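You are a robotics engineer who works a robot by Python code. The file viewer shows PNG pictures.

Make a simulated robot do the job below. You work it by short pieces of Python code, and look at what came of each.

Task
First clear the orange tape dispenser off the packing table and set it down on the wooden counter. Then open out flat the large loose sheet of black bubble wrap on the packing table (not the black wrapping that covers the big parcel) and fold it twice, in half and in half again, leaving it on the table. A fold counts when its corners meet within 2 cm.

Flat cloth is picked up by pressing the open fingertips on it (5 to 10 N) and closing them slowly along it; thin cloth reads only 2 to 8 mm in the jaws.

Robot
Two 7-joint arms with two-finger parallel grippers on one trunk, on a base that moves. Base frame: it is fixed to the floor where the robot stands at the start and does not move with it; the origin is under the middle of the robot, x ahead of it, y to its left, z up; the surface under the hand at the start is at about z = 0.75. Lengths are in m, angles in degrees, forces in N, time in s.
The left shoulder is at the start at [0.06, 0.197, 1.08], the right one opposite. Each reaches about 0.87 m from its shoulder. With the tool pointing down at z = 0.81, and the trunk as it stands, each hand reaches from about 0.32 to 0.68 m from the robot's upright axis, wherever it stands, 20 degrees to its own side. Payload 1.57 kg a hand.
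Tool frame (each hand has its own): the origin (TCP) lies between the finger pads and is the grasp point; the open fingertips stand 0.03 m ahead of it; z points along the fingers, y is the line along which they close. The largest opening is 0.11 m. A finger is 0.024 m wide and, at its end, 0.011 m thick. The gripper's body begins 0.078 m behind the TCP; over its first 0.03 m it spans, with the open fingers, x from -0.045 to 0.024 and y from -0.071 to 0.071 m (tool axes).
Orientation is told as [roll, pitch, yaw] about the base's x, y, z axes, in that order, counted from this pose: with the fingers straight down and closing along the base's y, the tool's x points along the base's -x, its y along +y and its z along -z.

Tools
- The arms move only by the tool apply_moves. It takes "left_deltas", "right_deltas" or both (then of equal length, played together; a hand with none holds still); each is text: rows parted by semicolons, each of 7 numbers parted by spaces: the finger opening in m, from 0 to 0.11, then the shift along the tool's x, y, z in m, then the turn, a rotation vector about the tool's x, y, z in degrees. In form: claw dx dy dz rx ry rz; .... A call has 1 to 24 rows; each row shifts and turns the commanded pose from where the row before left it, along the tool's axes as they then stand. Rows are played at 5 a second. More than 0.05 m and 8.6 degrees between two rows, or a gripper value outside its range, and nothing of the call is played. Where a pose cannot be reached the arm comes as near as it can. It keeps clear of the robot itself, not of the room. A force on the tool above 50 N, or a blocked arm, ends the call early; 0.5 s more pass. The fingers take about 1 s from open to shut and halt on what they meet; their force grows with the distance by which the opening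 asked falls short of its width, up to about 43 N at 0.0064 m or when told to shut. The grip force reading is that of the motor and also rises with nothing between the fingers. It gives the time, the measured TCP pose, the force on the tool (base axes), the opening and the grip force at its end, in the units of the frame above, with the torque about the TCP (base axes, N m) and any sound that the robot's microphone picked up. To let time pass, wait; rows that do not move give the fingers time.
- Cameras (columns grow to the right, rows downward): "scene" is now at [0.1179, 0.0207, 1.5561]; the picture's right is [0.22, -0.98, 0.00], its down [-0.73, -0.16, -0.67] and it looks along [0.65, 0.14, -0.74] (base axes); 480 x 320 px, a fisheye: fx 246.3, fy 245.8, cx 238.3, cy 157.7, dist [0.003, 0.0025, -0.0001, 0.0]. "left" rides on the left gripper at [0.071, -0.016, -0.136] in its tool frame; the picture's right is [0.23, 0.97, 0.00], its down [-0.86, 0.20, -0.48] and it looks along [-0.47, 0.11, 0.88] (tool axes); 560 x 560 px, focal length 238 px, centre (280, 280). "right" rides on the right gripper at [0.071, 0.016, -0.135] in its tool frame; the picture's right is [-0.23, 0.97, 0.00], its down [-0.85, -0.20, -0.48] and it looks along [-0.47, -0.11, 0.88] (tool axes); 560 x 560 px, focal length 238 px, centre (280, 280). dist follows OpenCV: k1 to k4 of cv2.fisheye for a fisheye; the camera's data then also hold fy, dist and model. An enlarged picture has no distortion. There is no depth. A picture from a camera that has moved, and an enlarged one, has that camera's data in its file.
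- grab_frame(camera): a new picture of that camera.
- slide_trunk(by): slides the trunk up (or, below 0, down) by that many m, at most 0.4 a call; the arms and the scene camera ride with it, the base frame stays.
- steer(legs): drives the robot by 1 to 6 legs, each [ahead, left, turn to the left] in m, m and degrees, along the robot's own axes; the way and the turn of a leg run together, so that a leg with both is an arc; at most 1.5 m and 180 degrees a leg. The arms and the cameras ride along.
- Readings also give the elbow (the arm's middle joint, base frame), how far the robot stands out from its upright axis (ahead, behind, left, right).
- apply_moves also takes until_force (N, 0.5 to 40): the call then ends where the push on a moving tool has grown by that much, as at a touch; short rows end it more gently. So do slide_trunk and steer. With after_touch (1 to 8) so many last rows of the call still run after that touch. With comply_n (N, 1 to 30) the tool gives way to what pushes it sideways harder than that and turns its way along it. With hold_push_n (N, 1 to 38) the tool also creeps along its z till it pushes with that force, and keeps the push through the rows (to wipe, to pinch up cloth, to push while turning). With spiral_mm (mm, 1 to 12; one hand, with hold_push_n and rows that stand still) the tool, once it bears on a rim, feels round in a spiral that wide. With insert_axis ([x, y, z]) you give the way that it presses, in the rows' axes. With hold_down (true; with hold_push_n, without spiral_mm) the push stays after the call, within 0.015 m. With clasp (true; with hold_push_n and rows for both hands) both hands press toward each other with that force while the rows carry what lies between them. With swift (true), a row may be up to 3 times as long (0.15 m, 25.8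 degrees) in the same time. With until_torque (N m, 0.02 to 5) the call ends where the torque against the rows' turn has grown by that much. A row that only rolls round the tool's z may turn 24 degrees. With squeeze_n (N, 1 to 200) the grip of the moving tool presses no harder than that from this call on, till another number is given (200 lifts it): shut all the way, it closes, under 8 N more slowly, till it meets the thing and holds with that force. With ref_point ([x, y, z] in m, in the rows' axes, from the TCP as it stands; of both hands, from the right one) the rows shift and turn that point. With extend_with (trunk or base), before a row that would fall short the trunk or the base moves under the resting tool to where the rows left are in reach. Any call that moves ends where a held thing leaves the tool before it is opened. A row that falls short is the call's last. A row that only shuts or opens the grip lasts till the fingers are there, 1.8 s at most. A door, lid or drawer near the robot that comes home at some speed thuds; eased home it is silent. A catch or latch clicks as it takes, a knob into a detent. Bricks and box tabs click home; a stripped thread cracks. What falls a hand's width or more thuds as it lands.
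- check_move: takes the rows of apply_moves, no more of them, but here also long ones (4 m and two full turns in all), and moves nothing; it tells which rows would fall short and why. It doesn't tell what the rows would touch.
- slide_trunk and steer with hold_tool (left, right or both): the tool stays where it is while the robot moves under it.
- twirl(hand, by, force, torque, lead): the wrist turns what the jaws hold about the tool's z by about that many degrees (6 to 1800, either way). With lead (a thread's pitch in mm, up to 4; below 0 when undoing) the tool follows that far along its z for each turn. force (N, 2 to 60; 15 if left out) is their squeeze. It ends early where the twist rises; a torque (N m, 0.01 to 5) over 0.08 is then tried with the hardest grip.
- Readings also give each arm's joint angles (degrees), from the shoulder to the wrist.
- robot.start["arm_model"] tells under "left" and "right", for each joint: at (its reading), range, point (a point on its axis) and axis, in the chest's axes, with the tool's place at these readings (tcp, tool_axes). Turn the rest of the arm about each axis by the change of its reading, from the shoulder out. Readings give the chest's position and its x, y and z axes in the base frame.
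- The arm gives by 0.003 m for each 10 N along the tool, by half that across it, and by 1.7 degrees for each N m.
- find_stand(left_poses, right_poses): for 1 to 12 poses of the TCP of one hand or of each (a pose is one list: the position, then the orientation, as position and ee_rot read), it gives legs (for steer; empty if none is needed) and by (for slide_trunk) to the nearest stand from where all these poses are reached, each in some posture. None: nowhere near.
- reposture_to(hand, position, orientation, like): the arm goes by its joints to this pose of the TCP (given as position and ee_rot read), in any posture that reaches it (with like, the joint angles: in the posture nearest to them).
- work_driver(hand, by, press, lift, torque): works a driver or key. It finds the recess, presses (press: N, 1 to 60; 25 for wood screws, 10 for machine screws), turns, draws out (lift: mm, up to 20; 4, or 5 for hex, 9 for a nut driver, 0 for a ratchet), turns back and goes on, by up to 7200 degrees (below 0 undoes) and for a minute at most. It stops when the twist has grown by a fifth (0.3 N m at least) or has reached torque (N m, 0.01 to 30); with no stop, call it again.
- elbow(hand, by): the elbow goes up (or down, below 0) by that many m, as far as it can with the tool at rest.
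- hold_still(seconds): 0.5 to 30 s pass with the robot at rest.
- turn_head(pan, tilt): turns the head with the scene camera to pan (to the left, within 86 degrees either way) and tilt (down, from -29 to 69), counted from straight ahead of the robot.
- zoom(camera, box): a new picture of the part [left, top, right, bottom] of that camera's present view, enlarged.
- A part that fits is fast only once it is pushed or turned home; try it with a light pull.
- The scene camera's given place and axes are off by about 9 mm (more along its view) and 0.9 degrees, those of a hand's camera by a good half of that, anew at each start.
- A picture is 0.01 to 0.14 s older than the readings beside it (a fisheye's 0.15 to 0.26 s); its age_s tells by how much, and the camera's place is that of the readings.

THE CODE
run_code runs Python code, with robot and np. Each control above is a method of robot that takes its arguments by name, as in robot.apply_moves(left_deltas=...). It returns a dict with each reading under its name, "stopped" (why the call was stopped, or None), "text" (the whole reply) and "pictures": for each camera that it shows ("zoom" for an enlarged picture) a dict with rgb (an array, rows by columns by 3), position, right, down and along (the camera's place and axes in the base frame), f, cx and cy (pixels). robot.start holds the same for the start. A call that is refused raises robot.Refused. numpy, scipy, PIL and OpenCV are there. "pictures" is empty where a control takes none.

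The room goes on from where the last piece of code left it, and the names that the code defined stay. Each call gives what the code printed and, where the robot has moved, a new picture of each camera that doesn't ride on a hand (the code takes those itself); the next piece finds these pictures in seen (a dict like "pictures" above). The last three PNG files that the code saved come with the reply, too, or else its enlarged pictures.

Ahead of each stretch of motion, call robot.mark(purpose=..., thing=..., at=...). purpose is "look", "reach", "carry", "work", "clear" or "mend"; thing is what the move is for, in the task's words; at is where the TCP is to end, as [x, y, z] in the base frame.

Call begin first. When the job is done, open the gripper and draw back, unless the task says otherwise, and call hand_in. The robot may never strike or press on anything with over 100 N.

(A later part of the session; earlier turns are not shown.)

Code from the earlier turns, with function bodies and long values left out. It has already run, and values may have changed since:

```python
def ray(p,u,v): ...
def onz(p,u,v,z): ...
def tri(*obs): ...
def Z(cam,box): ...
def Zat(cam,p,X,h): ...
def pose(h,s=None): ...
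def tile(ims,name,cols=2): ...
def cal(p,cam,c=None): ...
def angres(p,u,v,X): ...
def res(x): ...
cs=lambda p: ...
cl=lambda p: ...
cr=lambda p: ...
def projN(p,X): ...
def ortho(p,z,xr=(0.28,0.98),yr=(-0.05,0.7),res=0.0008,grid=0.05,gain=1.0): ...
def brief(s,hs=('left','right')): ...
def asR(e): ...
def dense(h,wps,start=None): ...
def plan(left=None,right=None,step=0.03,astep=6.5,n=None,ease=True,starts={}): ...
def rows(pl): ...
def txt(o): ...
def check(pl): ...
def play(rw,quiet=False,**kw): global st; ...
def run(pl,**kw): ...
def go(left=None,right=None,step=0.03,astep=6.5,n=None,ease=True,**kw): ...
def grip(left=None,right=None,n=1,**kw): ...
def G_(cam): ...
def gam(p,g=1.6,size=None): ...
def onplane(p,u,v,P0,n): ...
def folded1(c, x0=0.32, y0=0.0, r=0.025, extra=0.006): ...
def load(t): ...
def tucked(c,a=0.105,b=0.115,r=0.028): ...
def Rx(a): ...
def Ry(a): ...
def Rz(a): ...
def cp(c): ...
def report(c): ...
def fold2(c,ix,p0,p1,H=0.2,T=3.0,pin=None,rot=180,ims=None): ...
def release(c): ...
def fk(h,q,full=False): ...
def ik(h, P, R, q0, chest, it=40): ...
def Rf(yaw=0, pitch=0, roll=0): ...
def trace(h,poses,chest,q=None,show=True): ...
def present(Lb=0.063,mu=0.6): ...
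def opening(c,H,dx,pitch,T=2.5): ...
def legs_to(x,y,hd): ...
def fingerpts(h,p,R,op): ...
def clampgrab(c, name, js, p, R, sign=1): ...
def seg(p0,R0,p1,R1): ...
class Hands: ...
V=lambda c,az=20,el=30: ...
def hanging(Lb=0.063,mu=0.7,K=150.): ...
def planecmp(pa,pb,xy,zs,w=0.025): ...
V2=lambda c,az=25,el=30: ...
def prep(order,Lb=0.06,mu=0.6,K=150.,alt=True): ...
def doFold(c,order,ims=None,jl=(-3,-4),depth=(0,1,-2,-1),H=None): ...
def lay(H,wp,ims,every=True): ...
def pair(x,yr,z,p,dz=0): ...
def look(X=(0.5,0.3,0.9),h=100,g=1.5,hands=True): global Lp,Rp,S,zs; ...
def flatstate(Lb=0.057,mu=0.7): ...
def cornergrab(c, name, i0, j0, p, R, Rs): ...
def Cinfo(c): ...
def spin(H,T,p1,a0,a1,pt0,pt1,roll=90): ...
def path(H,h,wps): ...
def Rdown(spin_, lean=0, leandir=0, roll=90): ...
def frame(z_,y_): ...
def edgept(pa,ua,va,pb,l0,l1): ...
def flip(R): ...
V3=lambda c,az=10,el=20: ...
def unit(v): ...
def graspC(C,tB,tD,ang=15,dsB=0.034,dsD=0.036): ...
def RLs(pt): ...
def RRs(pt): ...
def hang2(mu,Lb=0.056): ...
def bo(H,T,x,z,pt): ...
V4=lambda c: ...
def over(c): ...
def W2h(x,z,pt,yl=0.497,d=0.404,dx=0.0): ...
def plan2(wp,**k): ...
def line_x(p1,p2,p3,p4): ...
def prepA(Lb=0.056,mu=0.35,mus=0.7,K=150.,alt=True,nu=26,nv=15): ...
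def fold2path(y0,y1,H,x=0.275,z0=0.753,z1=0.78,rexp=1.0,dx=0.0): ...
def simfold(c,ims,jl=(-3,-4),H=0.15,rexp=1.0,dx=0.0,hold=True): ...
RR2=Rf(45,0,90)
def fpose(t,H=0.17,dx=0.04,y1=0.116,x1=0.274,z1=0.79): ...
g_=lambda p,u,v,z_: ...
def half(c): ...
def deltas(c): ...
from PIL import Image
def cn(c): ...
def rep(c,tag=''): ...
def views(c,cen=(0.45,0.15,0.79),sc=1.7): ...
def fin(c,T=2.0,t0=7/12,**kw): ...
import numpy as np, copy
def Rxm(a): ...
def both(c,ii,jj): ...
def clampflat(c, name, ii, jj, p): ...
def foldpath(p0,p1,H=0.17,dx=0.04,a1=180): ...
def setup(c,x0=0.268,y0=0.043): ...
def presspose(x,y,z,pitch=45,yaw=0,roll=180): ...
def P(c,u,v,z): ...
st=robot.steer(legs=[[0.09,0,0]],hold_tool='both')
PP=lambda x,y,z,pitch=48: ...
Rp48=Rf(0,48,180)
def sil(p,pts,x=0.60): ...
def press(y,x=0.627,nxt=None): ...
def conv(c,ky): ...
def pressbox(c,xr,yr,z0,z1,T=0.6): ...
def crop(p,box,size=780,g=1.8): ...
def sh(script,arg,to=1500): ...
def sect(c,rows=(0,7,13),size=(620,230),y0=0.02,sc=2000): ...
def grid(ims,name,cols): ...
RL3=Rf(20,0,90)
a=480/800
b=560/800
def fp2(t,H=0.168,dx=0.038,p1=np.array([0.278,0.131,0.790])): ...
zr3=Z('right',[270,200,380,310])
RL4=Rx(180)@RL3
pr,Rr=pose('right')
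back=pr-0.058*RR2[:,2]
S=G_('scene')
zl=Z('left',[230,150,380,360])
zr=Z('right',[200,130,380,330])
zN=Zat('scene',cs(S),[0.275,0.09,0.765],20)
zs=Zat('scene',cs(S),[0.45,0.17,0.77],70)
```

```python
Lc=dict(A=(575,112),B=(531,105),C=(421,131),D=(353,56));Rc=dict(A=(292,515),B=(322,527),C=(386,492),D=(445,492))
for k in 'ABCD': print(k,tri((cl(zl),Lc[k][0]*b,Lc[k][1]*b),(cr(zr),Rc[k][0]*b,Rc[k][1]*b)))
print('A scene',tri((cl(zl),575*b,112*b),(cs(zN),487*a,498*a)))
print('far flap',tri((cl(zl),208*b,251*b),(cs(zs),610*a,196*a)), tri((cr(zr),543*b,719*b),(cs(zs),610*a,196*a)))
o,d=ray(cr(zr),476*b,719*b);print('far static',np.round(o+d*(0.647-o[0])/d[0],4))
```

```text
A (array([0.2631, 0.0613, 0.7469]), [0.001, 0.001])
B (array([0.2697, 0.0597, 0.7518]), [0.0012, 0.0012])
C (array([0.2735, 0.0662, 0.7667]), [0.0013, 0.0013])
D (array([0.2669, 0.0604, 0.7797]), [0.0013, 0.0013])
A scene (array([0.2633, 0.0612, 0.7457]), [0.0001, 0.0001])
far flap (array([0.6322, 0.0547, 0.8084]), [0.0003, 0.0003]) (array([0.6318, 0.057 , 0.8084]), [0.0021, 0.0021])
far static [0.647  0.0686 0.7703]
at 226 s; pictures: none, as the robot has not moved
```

```python
pl_,Rl_=pose('left')
gR4=np.array([0.2675,0.072,0.7585])
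robot.mark(purpose='reach',thing='black bubble wrap sheet',at=[float(v) for v in gR4])
go(left=[(pl_+[-0.004,-0.001,0],RL4,0.0)],right=[(gR4+[0,0,0.001],RR2,0.05)],step=0.016)
go(right=[(gR4,RR2,0.0)],n=1,squeeze_n=25)
S=G_('scene');Lp=G_('left');Rp=G_('right')
zl=Z('left',[230,150,380,360]);zr=Z('right',[200,130,380,330]);zN=Zat('scene',cs(S),[0.275,0.09,0.765],20);zs=Zat('scene',cs(S),[0.45,0.17,0.77],70)
tile([gam(zl,2.0,800),gam(zr,2.0,800),gam(zN,2.0,800),gam(zs,1.7,800)],'m1.png',cols=2)
```

```text
t 226.9 stopped None
left [0.2761, 0.1308, 0.7711] [-90.0, 0.2, 70.1] F [0.5, -0.4, 1.9] open 0.0062 grip 24.9 J [52.7, 105.4, 12.8, 122.6, 108.2, 92.4, -139.4]
right [0.2681, 0.0721, 0.7586] [90.1, 0.2, -45.2] F [0.1, -0.3, 0.6] open 0.0501 grip 0.0 J [24.5, 112.5, 28.9, 112.7, -64.1, -79.8, 37.5]
left joints allow a turn about the tool's z of: [40.0, -310.0] | right joints allow a turn about the tool's z of: [140.0, -240.0] | robot x, y, heading: [-0.1219, -0.0105, 0.3]
t 228.4 stopped None
right [0.2666, 0.0733, 0.762] [90.8, 0.2, -44.8] F [-0.7, -0.3, 10.0] open 0.0163 grip 16.5 J [24.5, 112.3, 28.8, 112.8, -64.8, -79.9, 37.9]
right joints allow a turn about the tool's z of: [140.0, -240.0] | robot x, y, heading: [-0.1219, -0.0105, 0.3]
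at 228 s; pictures: scene, m1.png
```

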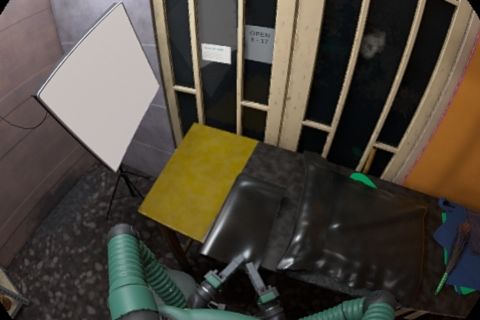

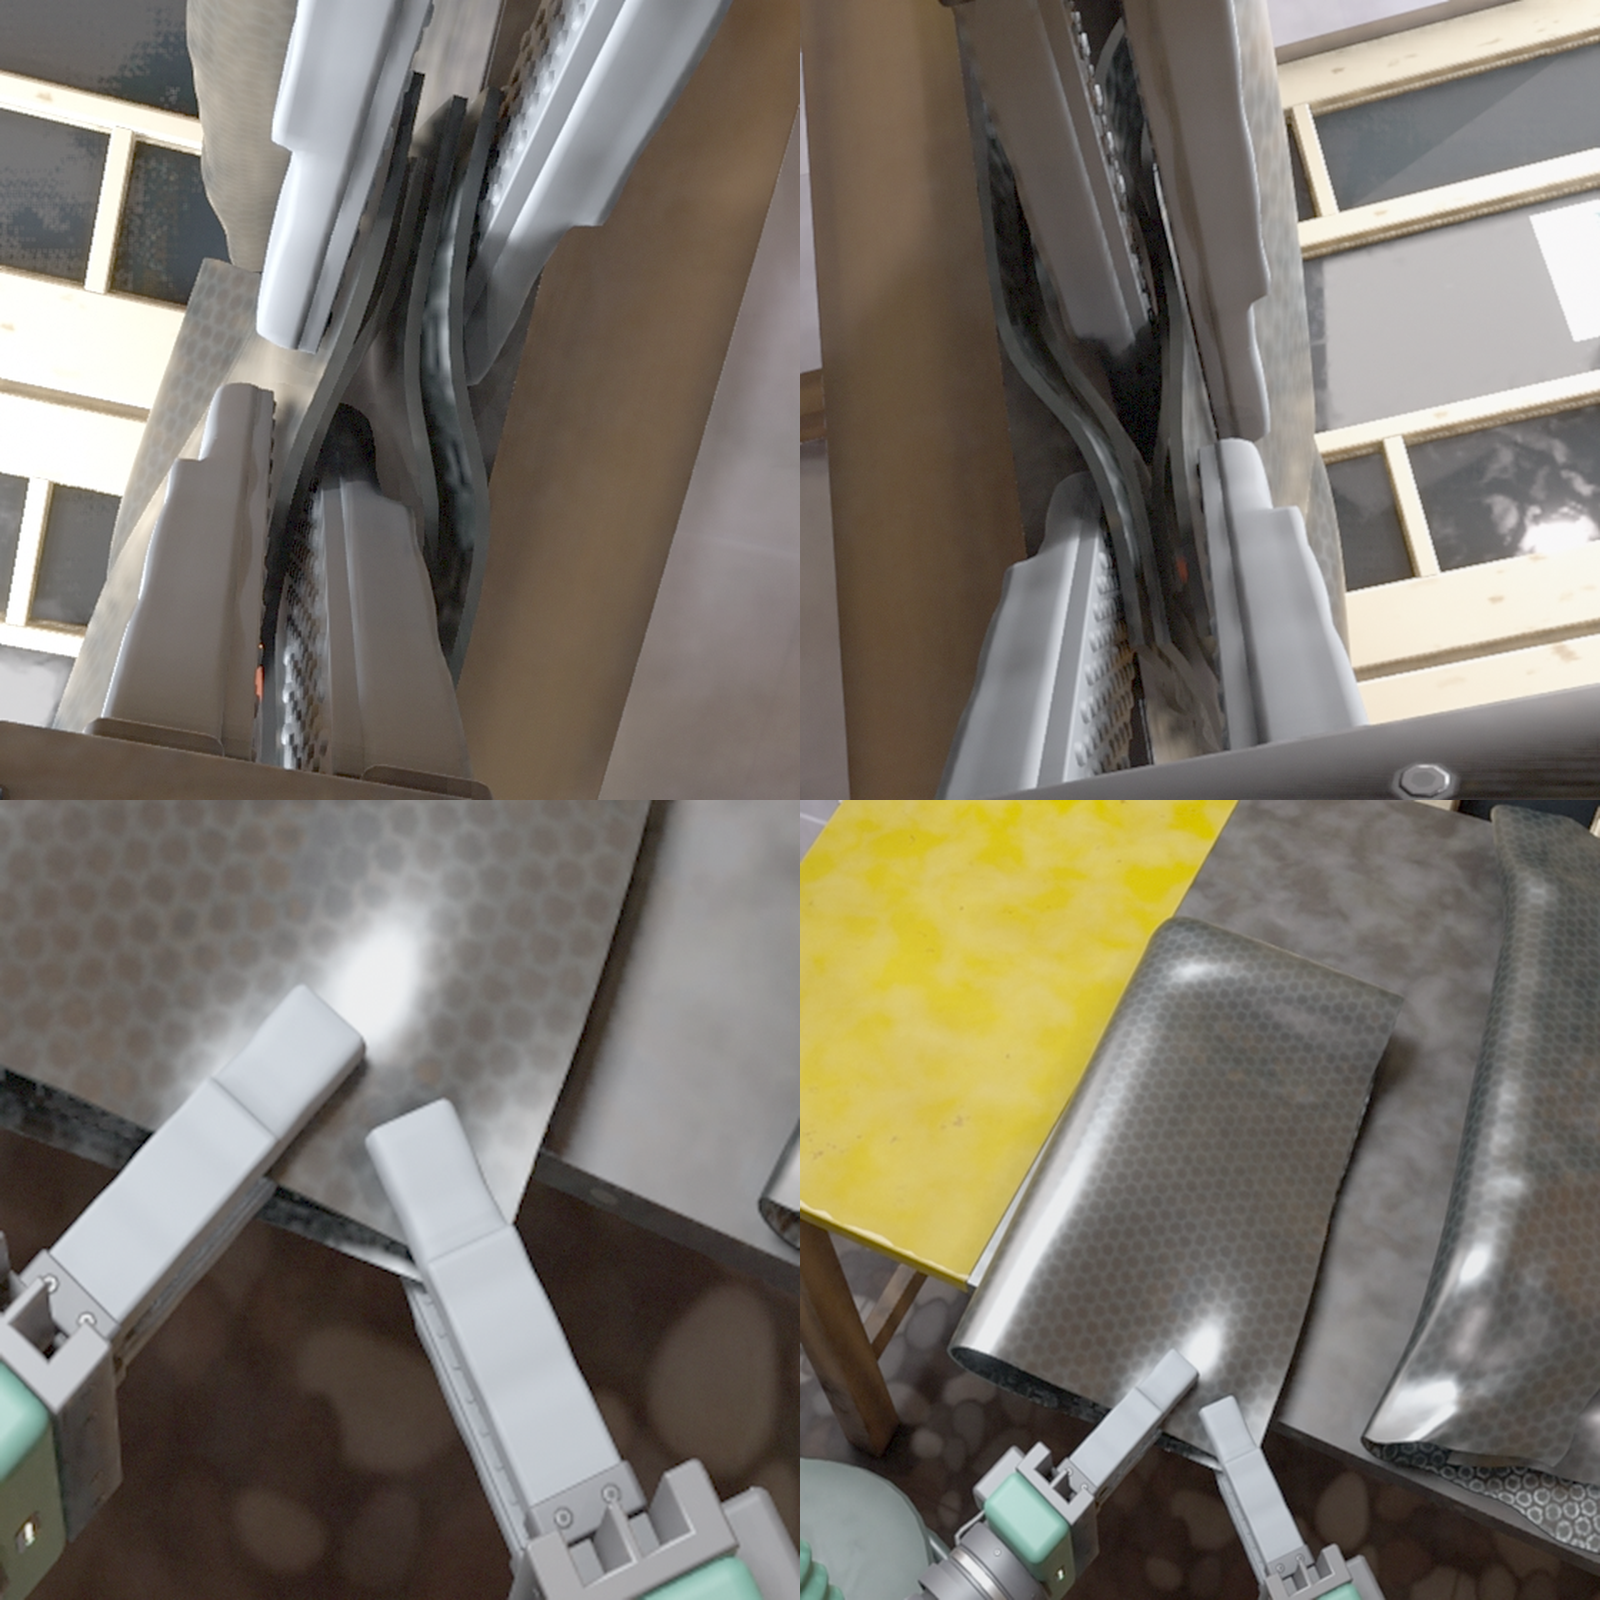

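```python
brief(st)
pl_,Rl_=pose('left')
robot.mark(purpose='clear',thing='black bubble wrap sheet',at=[0.222,0.18,0.783])
go(left=[(pl_+[0,0.0,0.007],RL4,0.022)],n=3,ease=False)
brief(st)
pl2,_=pose('left')
go(left=[(pl2+[-0.002,0.028,0.003],RL4,0.022)],n=4,ease=False)
brief(st)
zl=Z('left',[230,120,400,360]);zr=Z('right',[200,130,380,330])
tile([gam(zl,2.0,800),gam(zr,2.0,800)],'m1.png',cols=2)
```

```text
t 228.4 stopped None
left [0.2767, 0.1298, 0.7728] [-90.1, -0.4, 70.2] F [-0.4, 0.8, 0.3] open 0.0068 grip 26.8 J [52.6, 105.5, 12.7, 122.4, 108.1, 92.5, -139.7]
right [0.2666, 0.0733, 0.762] [90.8, 0.2, -44.8] F [-0.7, -0.3, 10.0] open 0.0163 grip 16.5 J [24.5, 112.3, 28.8, 112.8, -64.8, -79.9, 37.9]
right joints allow a turn about the tool's z of: [140.0, -240.0] | robot x, y, heading: [-0.1219, -0.0105, 0.3]
t 229.4 stopped None
left [0.277, 0.131, 0.7794] [-90.0, 0.3, 69.9] F [-1.1, 0.4, 3.4] open 0.0213 grip 0.0 J [52.8, 104.0, 12.9, 124.2, 108.2, 92.1, -139.4]
left joints allow a turn about the tool's z of: [40.0, -310.0] | robot x, y, heading: [-0.122, -0.0105, 0.3]
t 229.4 stopped None
left [0.277, 0.131, 0.7794] [-90.0, 0.3, 69.9] F [-1.1, 0.4, 3.4] open 0.0213 grip 0.0 J [52.8, 104.0, 12.9, 124.2, 108.2, 92.1, -139.4]
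right [0.2663, 0.0713, 0.7585] [90.2, -0.2, -44.8] F [-0.9, -0.9, -0.6] open 0.0117 grip 17.3 J [24.5, 112.3, 28.7, 112.7, -64.4, -79.7, 37.6]
left joints allow a turn about the tool's z of: [40.0, -310.0] | robot x, y, heading: [-0.122, -0.0105, 0.3]
t 230.4 stopped None
left [0.2752, 0.1584, 0.7811] [-89.7, 0.3, 69.7] F [-0.2, -1.5, 0.0] open 0.0219 grip 0.0 J [54.7, 100.6, 10.1, 124.2, 106.2, 92.0, -135.5]
left joints allow a turn about the tool's z of: [40.0, -310.0] | robot x, y, heading: [-0.1219, -0.0105, 0.3]
t 230.4 stopped None
left [0.2752, 0.1584, 0.7811] [-89.7, 0.3, 69.7] F [-0.2, -1.5, 0.0] open 0.0219 grip 0.0 J [54.7, 100.6, 10.1, 124.2, 106.2, 92.0, -135.5]
right [0.2662, 0.0716, 0.7584] [90.2, -0.3, -44.8] F [-0.3, -0.2, 0.2] open 0.0108 grip 22.7 J [24.4, 112.3, 28.7, 112.7, -64.4, -79.7, 37.5]
left joints allow a turn about the tool's z of: [40.0, -310.0] | robot x, y, heading: [-0.1219, -0.0105, 0.3]
at 230 s; pictures: scene, m1.png
```

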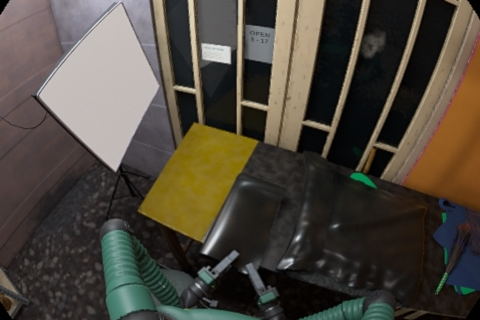

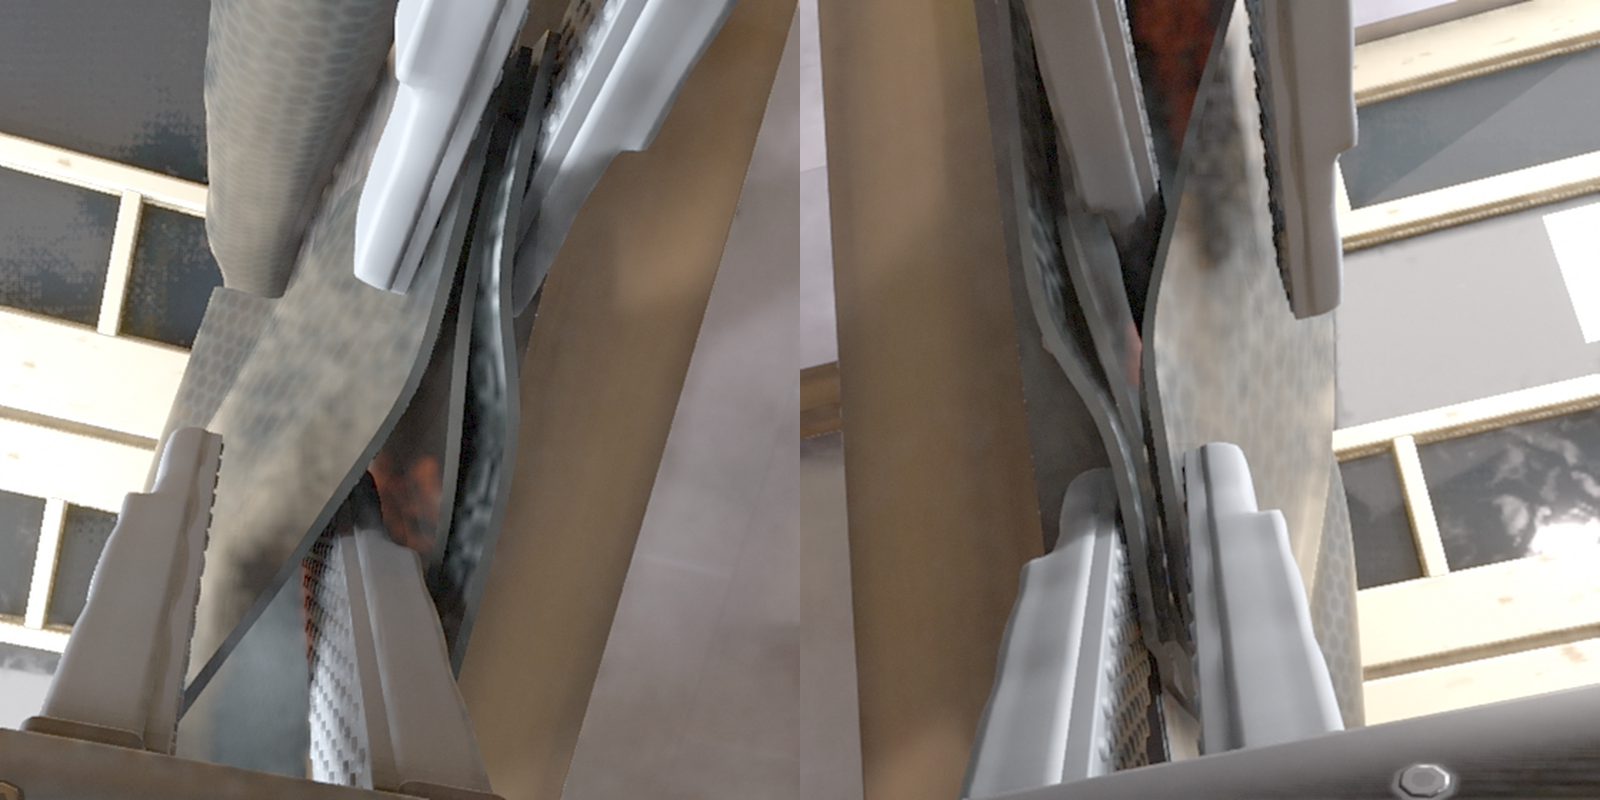

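```python
pl_,Rl_=pose('left')
w1=pl_-0.056*RL4[:,2]
wl=[(w1+[0,0.004,0.002],RL4,0.022),(np.array([0.228,0.235,0.83]),Rf(-20,4,255),0.012),(np.array([0.33,0.275,0.875]),Rf(-12,16,228),0.003),(np.array([0.48,0.27,0.89]),Rf(-3,36,195),0.003),(np.array([0.60,0.255,0.865]),Rp48,0.003)]
pl=plan(left=wl,step=0.035,astep=6.8)
ck=check(pl)
trace('left',[(w[0],w[1]) for w in wl],(-0.12,-0.0105,1.1146,0),q=np.array(st['left_joint angles']))
pl1=plan(left=wl[:1],step=0.02);check(pl1)
```

```text
23 rows: every row is in reach
l [0.223 0.182 0.783] err 0.000 0.0 [  76.  102.    7.  126.   90.   80. -138.] elbow [0.01 0.47 1.01]
l [0.228 0.235 0.83 ] err 0.000 0.0 [  84.   86.   10.  134.   89.   71. -114.] elbow [-0.02  0.5   1.1 ]
l [0.33  0.275 0.875] err 0.000 0.0 [ 73.  66.  26. 141. 125.  63. -82.] elbow [0.04 0.46 1.21]
l [0.48 0.27 0.89] err 0.000 0.0 [ 12.  43.  -4. 121. 155.  40.  -3.] elbow [0.17 0.24 1.32]
l [0.6   0.255 0.865] err 0.000 0.0 [ 11.  56.   5.  84. 117.   3.  55.] elbow [0.21 0.24 1.26]
4 rows: every row is in reach
at 230 s; pictures: scene
```

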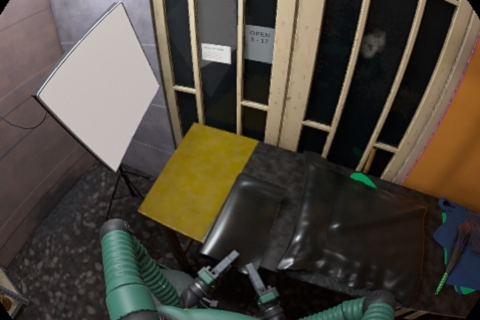

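```python
robot.mark(purpose='reach',thing='black bubble wrap sheet',at=[0.60,0.255,0.865])
run(pl)
S=G_('scene');Lp=G_('left');Rp=G_('right')
zl=Z('left',[150,170,400,420]);zr=Z('right',[200,60,400,330]);zs=Zat('scene',cs(S),[0.45,0.17,0.77],70)
tile([gam(zl,1.6,800),gam(zr,2.0,800),gam(Lp,1.5,800),gam(zs,1.7,800)],'m1.png',cols=2)
```

```text
t 235.5 stopped None
left [0.599, 0.2561, 0.8641] [0.3, 42.2, -179.7] F [0.6, -0.9, -0.2] open 0.0037 grip 0.0 J [13.5, 55.4, 8.4, 85.7, 161.7, 2.6, 7.2]
left joints allow a turn about the tool's z of: [270.0, -160.0] | robot x, y, heading: [-0.1219, -0.0105, 0.3]
at 235 s; pictures: scene, m1.png
```

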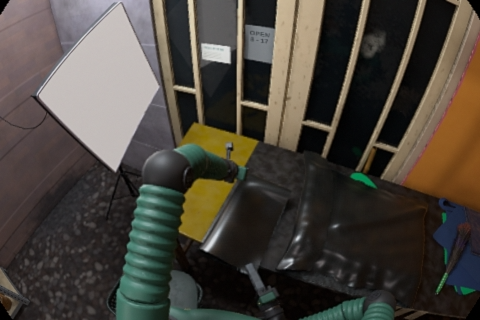

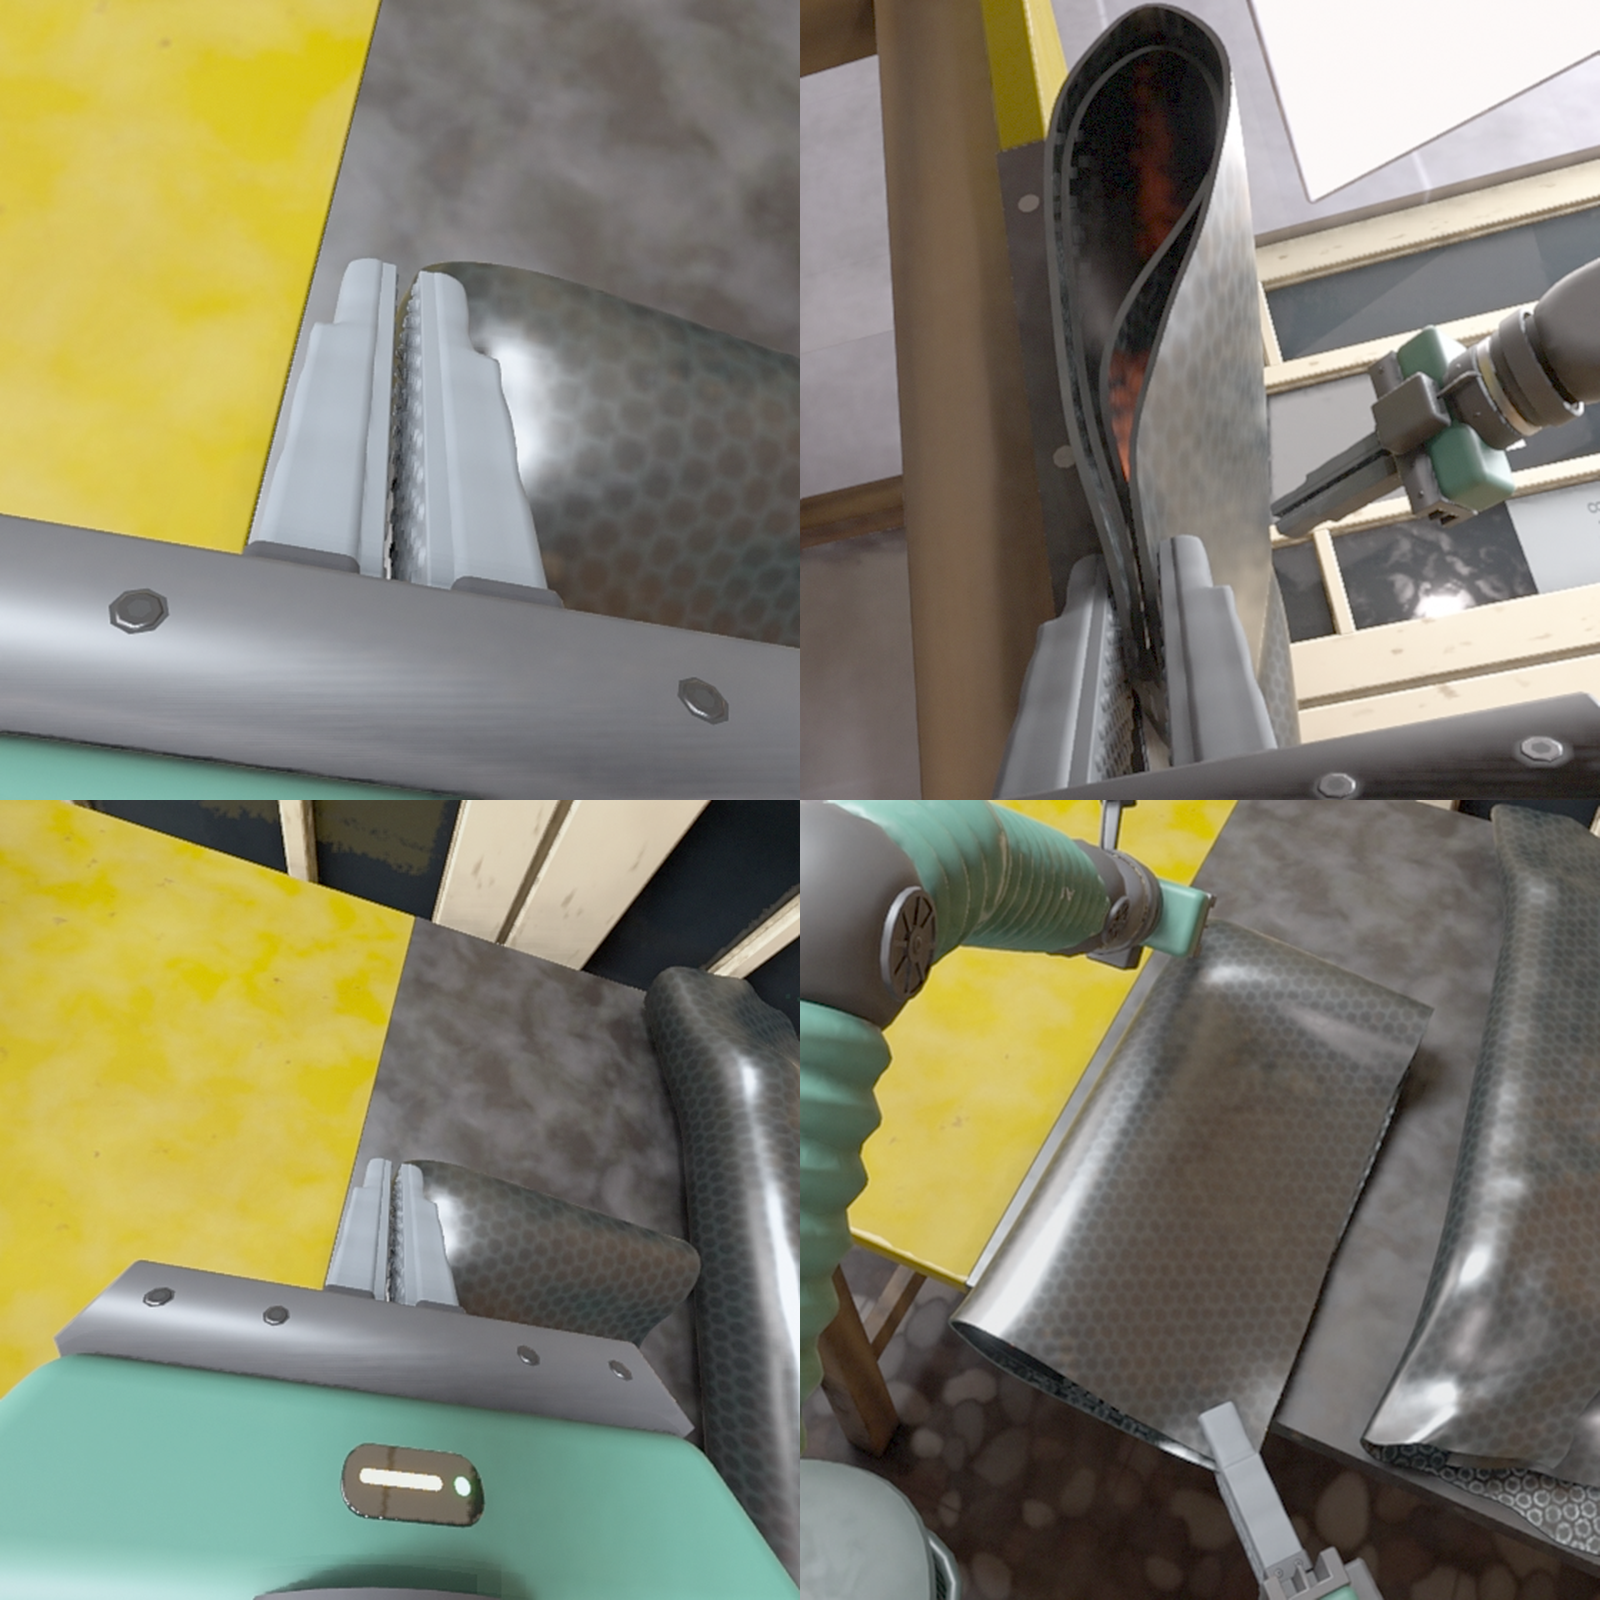

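```python
cR_=cr(zr);cS_=cs(zs);cL_=cl(zl)
print('loop near extreme',tri((cR_,358*b,6*b),(cS_,152*a,528*a)))
outer=[(330,600),(300,520),(272,430),(255,300),(250,180),(254,105),(280,60),(320,20),(358,6),(400,22),(425,60),(420,140),(402,220),(370,310),(345,390),(335,470),(345,560)]
inner=[(325,520),(300,440),(275,300),(266,180),(275,120),(310,70),(355,47),(395,65),(418,110),(405,190),(360,260),(320,320),(304,385),(312,450),(335,520)]
def onx(p,uv,x):
    o,d=ray(p,uv[0]*b,uv[1]*b);return o+d*(x-o[0])/d[0]
O=np.array([onx(cR_,uv,0.272) for uv in outer]);N_=np.array([onx(cR_,uv,0.279) for uv in inner])
print(np.round(O[:,1:],3).tolist());print(np.round(N_[:,1:],3).tolist())
print('far flap corner',tri((cl(Lp),700*b,452*b),(cS_,633*a,208*a)))
for uv in [(430,265),(470,260),(530,268),(400,300),(800,358)]: print(uv,[np.round(onz(cL_,uv[0]*b,uv[1]*b,z),4) for z in (0.78,0.80)])
for uv in [(160,505),(250,340),(345,180)]: print('left sil',uv,[np.round(onz(cS_,uv[0]*a,uv[1]*a,z),4) for z in (0.78,0.795)])
for uv in [(468,635),(530,455),(590,290)]: print('right edge',uv,np.round(onz(cS_,uv[0]*a,uv[1]*a,0.765),4))
print('top sil',[np.round(onx(cR_,uv,x),3) for uv,x in [((430,70),0.275),((455,250),0.42),((470,450),0.6),((470,520),0.62)]])
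```

```text
loop near extreme (array([0.2629, 0.2682, 0.7972]), [0.002, 0.002])
[[0.083, 0.758], [0.106, 0.754], [0.134, 0.75], [0.177, 0.751], [0.221, 0.755], [0.25, 0.76], [0.266, 0.771], [0.278, 0.786], [0.279, 0.798], [0.267, 0.81], [0.248, 0.814], [0.218, 0.806], [0.191, 0.796], [0.164, 0.782], [0.141, 0.771], [0.118, 0.765], [0.093, 0.763]]
[[0.108, 0.76], [0.134, 0.756], [0.182, 0.756], [0.228, 0.759], [0.251, 0.766], [0.268, 0.78], [0.273, 0.795], [0.26, 0.806], [0.239, 0.81], [0.209, 0.8], [0.188, 0.783], [0.171, 0.768], [0.151, 0.76], [0.13, 0.759], [0.108, 0.762]]
far flap corner (array([0.6247, 0.0348, 0.8132]), [0.0004, 0.0004])
(430, 265) [array([0.6568, 0.2427, 0.78  ]), array([0.649, 0.245, 0.8  ])]
(470, 260) [array([0.6616, 0.2297, 0.78  ]), array([0.6534, 0.2332, 0.8   ])]
(530, 268) [array([0.6635, 0.2091, 0.78  ]), array([0.6551, 0.2143, 0.8   ])]
(400, 300) [array([0.6428, 0.2503, 0.78  ]), array([0.6361, 0.252 , 0.8   ])]
(800, 358) [array([0.6527, 0.1093, 0.78  ]), array([0.6452, 0.123 , 0.8   ])]
left sil (160, 505) [array([0.2827, 0.2769, 0.78  ]), array([0.2775, 0.2723, 0.795 ])]
left sil (250, 340) [array([0.4202, 0.2746, 0.78  ]), array([0.4125, 0.2701, 0.795 ])]
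left sil (345, 180) [array([0.5873, 0.2659, 0.78  ]), array([0.5765, 0.2615, 0.795 ])]
right edge (468, 635) [0.2868 0.0571 0.765 ]
right edge (530, 455) [0.4196 0.0543 0.765 ]
right edge (590, 290) [0.5704 0.0488 0.765 ]
top sil [array([0.275, 0.248, 0.815]), array([0.42 , 0.321, 0.837]), array([0.6  , 0.309, 0.846]), array([0.62 , 0.261, 0.836])]
at 235 s; pictures: none, as the robot has not moved
```

```python
robot.mark(purpose='work',thing='black bubble wrap sheet',at=[0.622,0.249,0.793])
go(left=[(np.array([0.617,0.231,0.848]),Rp48,0.003)],step=0.015)
go(left=[(np.array([0.622,0.250,0.790]),Rp48,0.003)],step=0.01,ease=False,until_force=7)
def shots():
    global S,Lp,Rp,zl,zr,zs
    S=G_('scene');Lp=G_('left');Rp=G_('right')
    zl=Z('left',[130,130,480,480]);zr=Z('right',[200,50,410,330]);zs=Zat('scene',cs(S),[0.45,0.17,0.77],70)
    tile([gam(zl,1.6,660),gam(zr,2.1,660),gam(zs,1.7,660)],'m1.png',cols=3)
shots()
```

```text
t 236.5 stopped None
left [0.6151, 0.2311, 0.8495] [-0.5, 41.9, 179.9] F [0.1, -0.1, 0.4] open 0.0037 grip 0.0 J [7.5, 59.1, 4.4, 80.4, 163.6, 1.4, 9.7]
left joints allow a turn about the tool's z of: [270.0, -160.0] | robot x, y, heading: [-0.1219, -0.0105, 0.3]
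t 239.4 stopped None
left [0.6241, 0.2507, 0.7931] [0.1, 42.2, -179.7] F [-0.8, -0.1, 4.7] open 0.0022 grip 0.1 J [11.0, 69.2, 6.9, 72.5, 160.0, 3.5, 9.3]
left joints allow a turn about the tool's z of: [260.0, -160.0] | robot x, y, heading: [-0.1219, -0.0105, 0.3]
at 239 s; pictures: scene, m1.png
```

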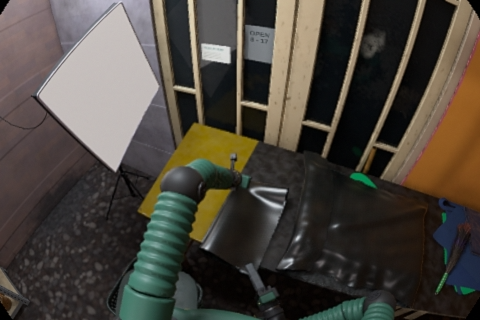

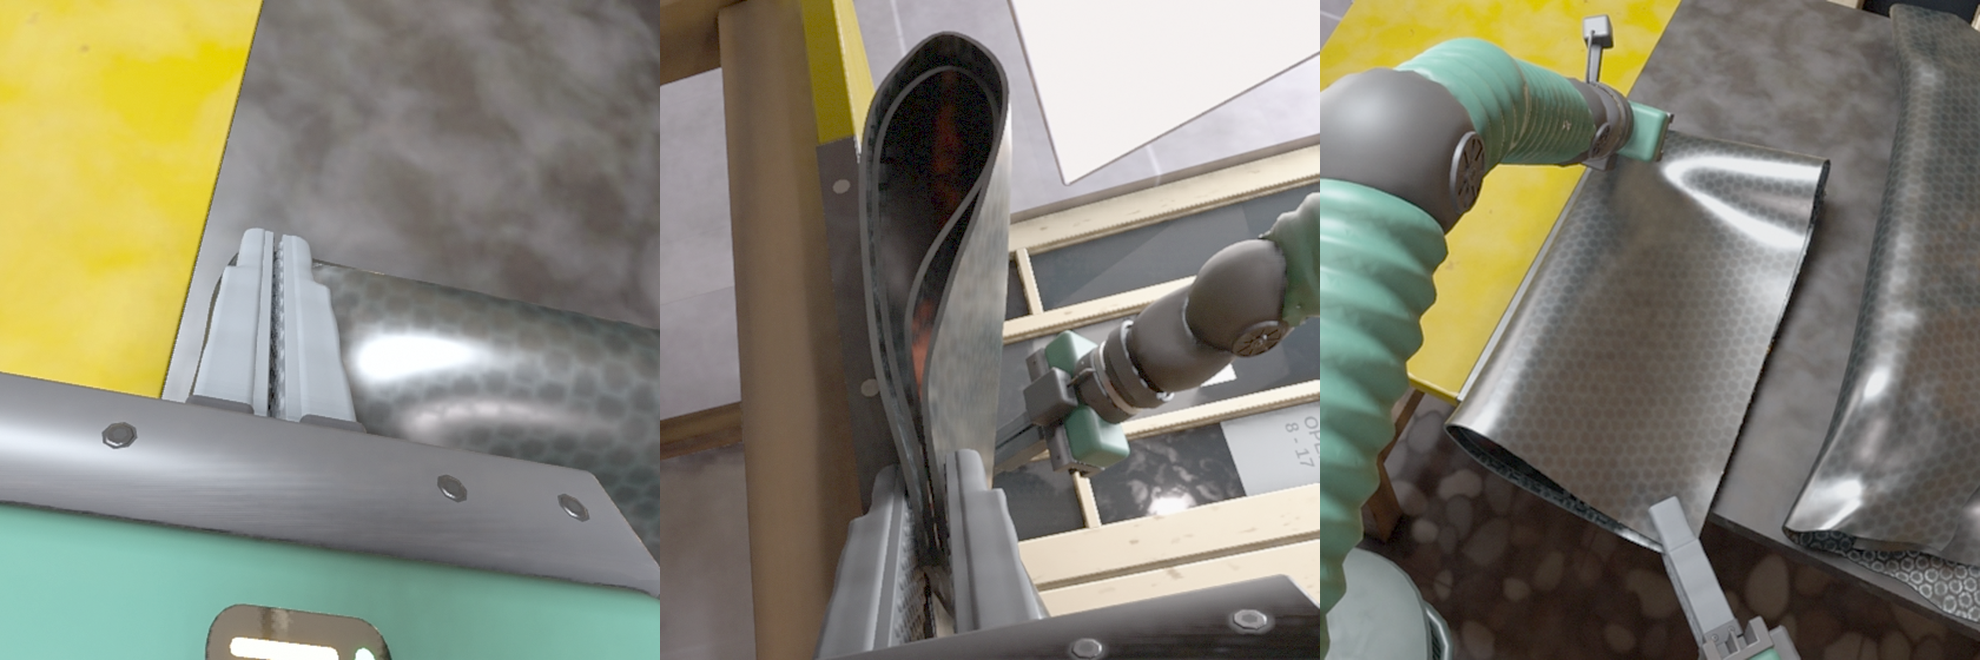

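```python
zF=Zat('scene',cs(S),[0.63,0.07,0.78],20);zl2=Z('left',[400,240,560,400])
tile([gam(zF,1.9,660),gam(zl2,1.9,660),gam(Lp,1.6,660)],'m1.png',cols=3)
c6=560/660
for uv in [(222,275),(205,330),(190,395),(320,260)]: print(uv,[np.round(onz(cl(zl),uv[0]*c6,uv[1]*c6,z),4) for z in (0.757,0.765)])
```

```text
(222, 275) [array([0.6361, 0.2692, 0.757 ]), array([0.6341, 0.2691, 0.765 ])]
(205, 330) [array([0.612 , 0.2713, 0.757 ]), array([0.6111, 0.2711, 0.765 ])]
(190, 395) [array([0.5859, 0.2717, 0.757 ]), array([0.5861, 0.2715, 0.765 ])]
(320, 260) [array([0.6517, 0.2287, 0.757 ]), array([0.649 , 0.2303, 0.765 ])]
at 239 s; pictures: m1.png
```

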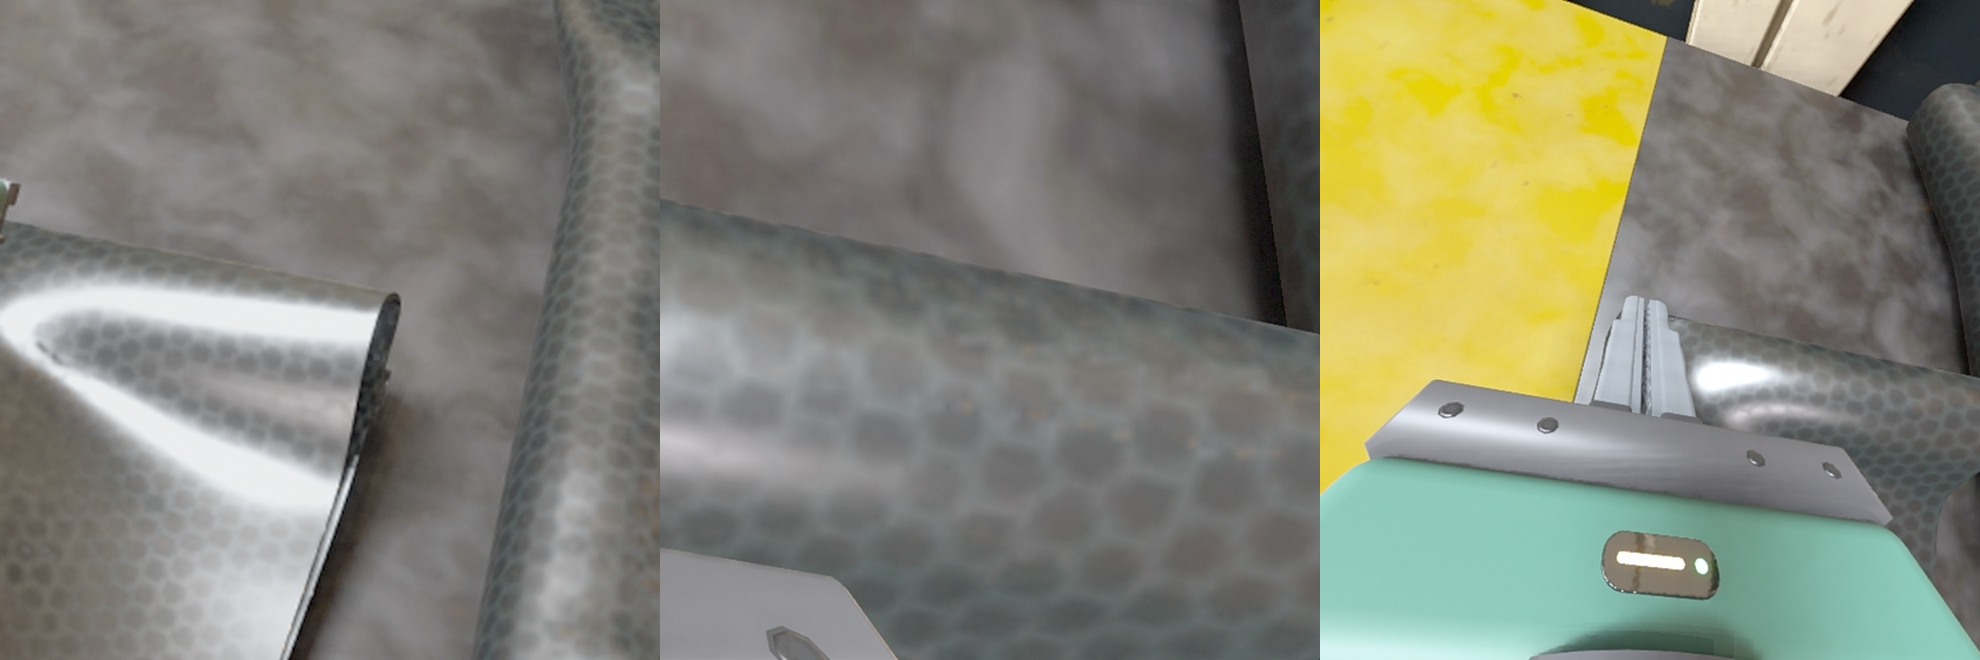

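```python
def low(x,y,z,pitch):
    R=Rf(0,pitch,180);return (np.array([x,y,z])-0.03*R[:,2]+0.012*R[:,0],R,0.003)
def hop(x0,y0,p0,x1,ya,yb,p1,ztop=0.826,zl_=0.760):
    robot.mark(purpose='work',thing='black bubble wrap sheet',at=[float(v) for v in low(x1,yb,0.764,p1)[0]])
    pl=plan(left=[low(x0-0.004,y0-0.010,0.800,p0),low((x0+x1)/2,ya,ztop+0.002,(p0+p1)/2),low(x1,ya,ztop-0.010,p1)],step=0.022)
    ck=robot.check_move(left_deltas=txt(rows(pl['left'])))
    assert 'every row is in reach' in ck['text'],ck['text']
    run(pl)
    go(left=[low(x1,yb,zl_,p1)],step=0.01,ease=False,until_force=7)
hop(0.635,0.25,48,0.555,0.238,0.254,54)
shots();im_a=Image.open('m1.png').copy()
hop(0.555,0.254,54,0.475,0.241,0.257,62)
shots();im_b=Image.open('m1.png').copy()
grid([im_a,im_b],'m1.png',1)
```

```text
t 241.3 stopped None
left [0.5474, 0.2374, 0.8459] [0.0, 36.0, 179.8] F [-0.1, 0.4, 1.3] open 0.0022 grip 0.1 J [9.9, 51.3, 5.1, 95.4, 158.9, 2.7, 13.0]
left joints allow a turn about the tool's z of: [260.0, -160.0] | robot x, y, heading: [-0.1219, -0.0105, 0.3]
t 243.9 stopped None
left [0.5462, 0.2528, 0.7933] [0.0, 36.3, 179.8] F [0.5, -0.9, 5.7] open 0.0023 grip 0.1 J [10.1, 59.4, 2.6, 91.5, 151.2, 7.7, 19.8]
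left joints allow a turn about the tool's z of: [190.0, -160.0] | robot x, y, heading: [-0.1219, -0.0105, 0.3]
t 245.9 stopped None
left [0.4721, 0.2421, 0.8455] [0.0, 27.7, -179.8] F [0.3, -0.2, 0.2] open 0.0022 grip 0.1 J [13.6, 44.0, 7.7, 107.4, 141.8, -1.7, 28.7]
left joints allow a turn about the tool's z of: [240.0, -160.0] | robot x, y, heading: [-0.1219, -0.0105, 0.3]
t 248.5 stopped None
left [0.4716, 0.2563, 0.7947] [0.1, 27.8, -179.7] F [0.6, -0.6, 3.7] open 0.0022 grip 0.0 J [10.9, 51.7, 2.0, 104.8, 141.3, 5.1, 29.4]
left joints allow a turn about the tool's z of: [210.0, -160.0] | robot x, y, heading: [-0.1219, -0.0105, 0.3]
at 249 s; pictures: scene, m1.png
```

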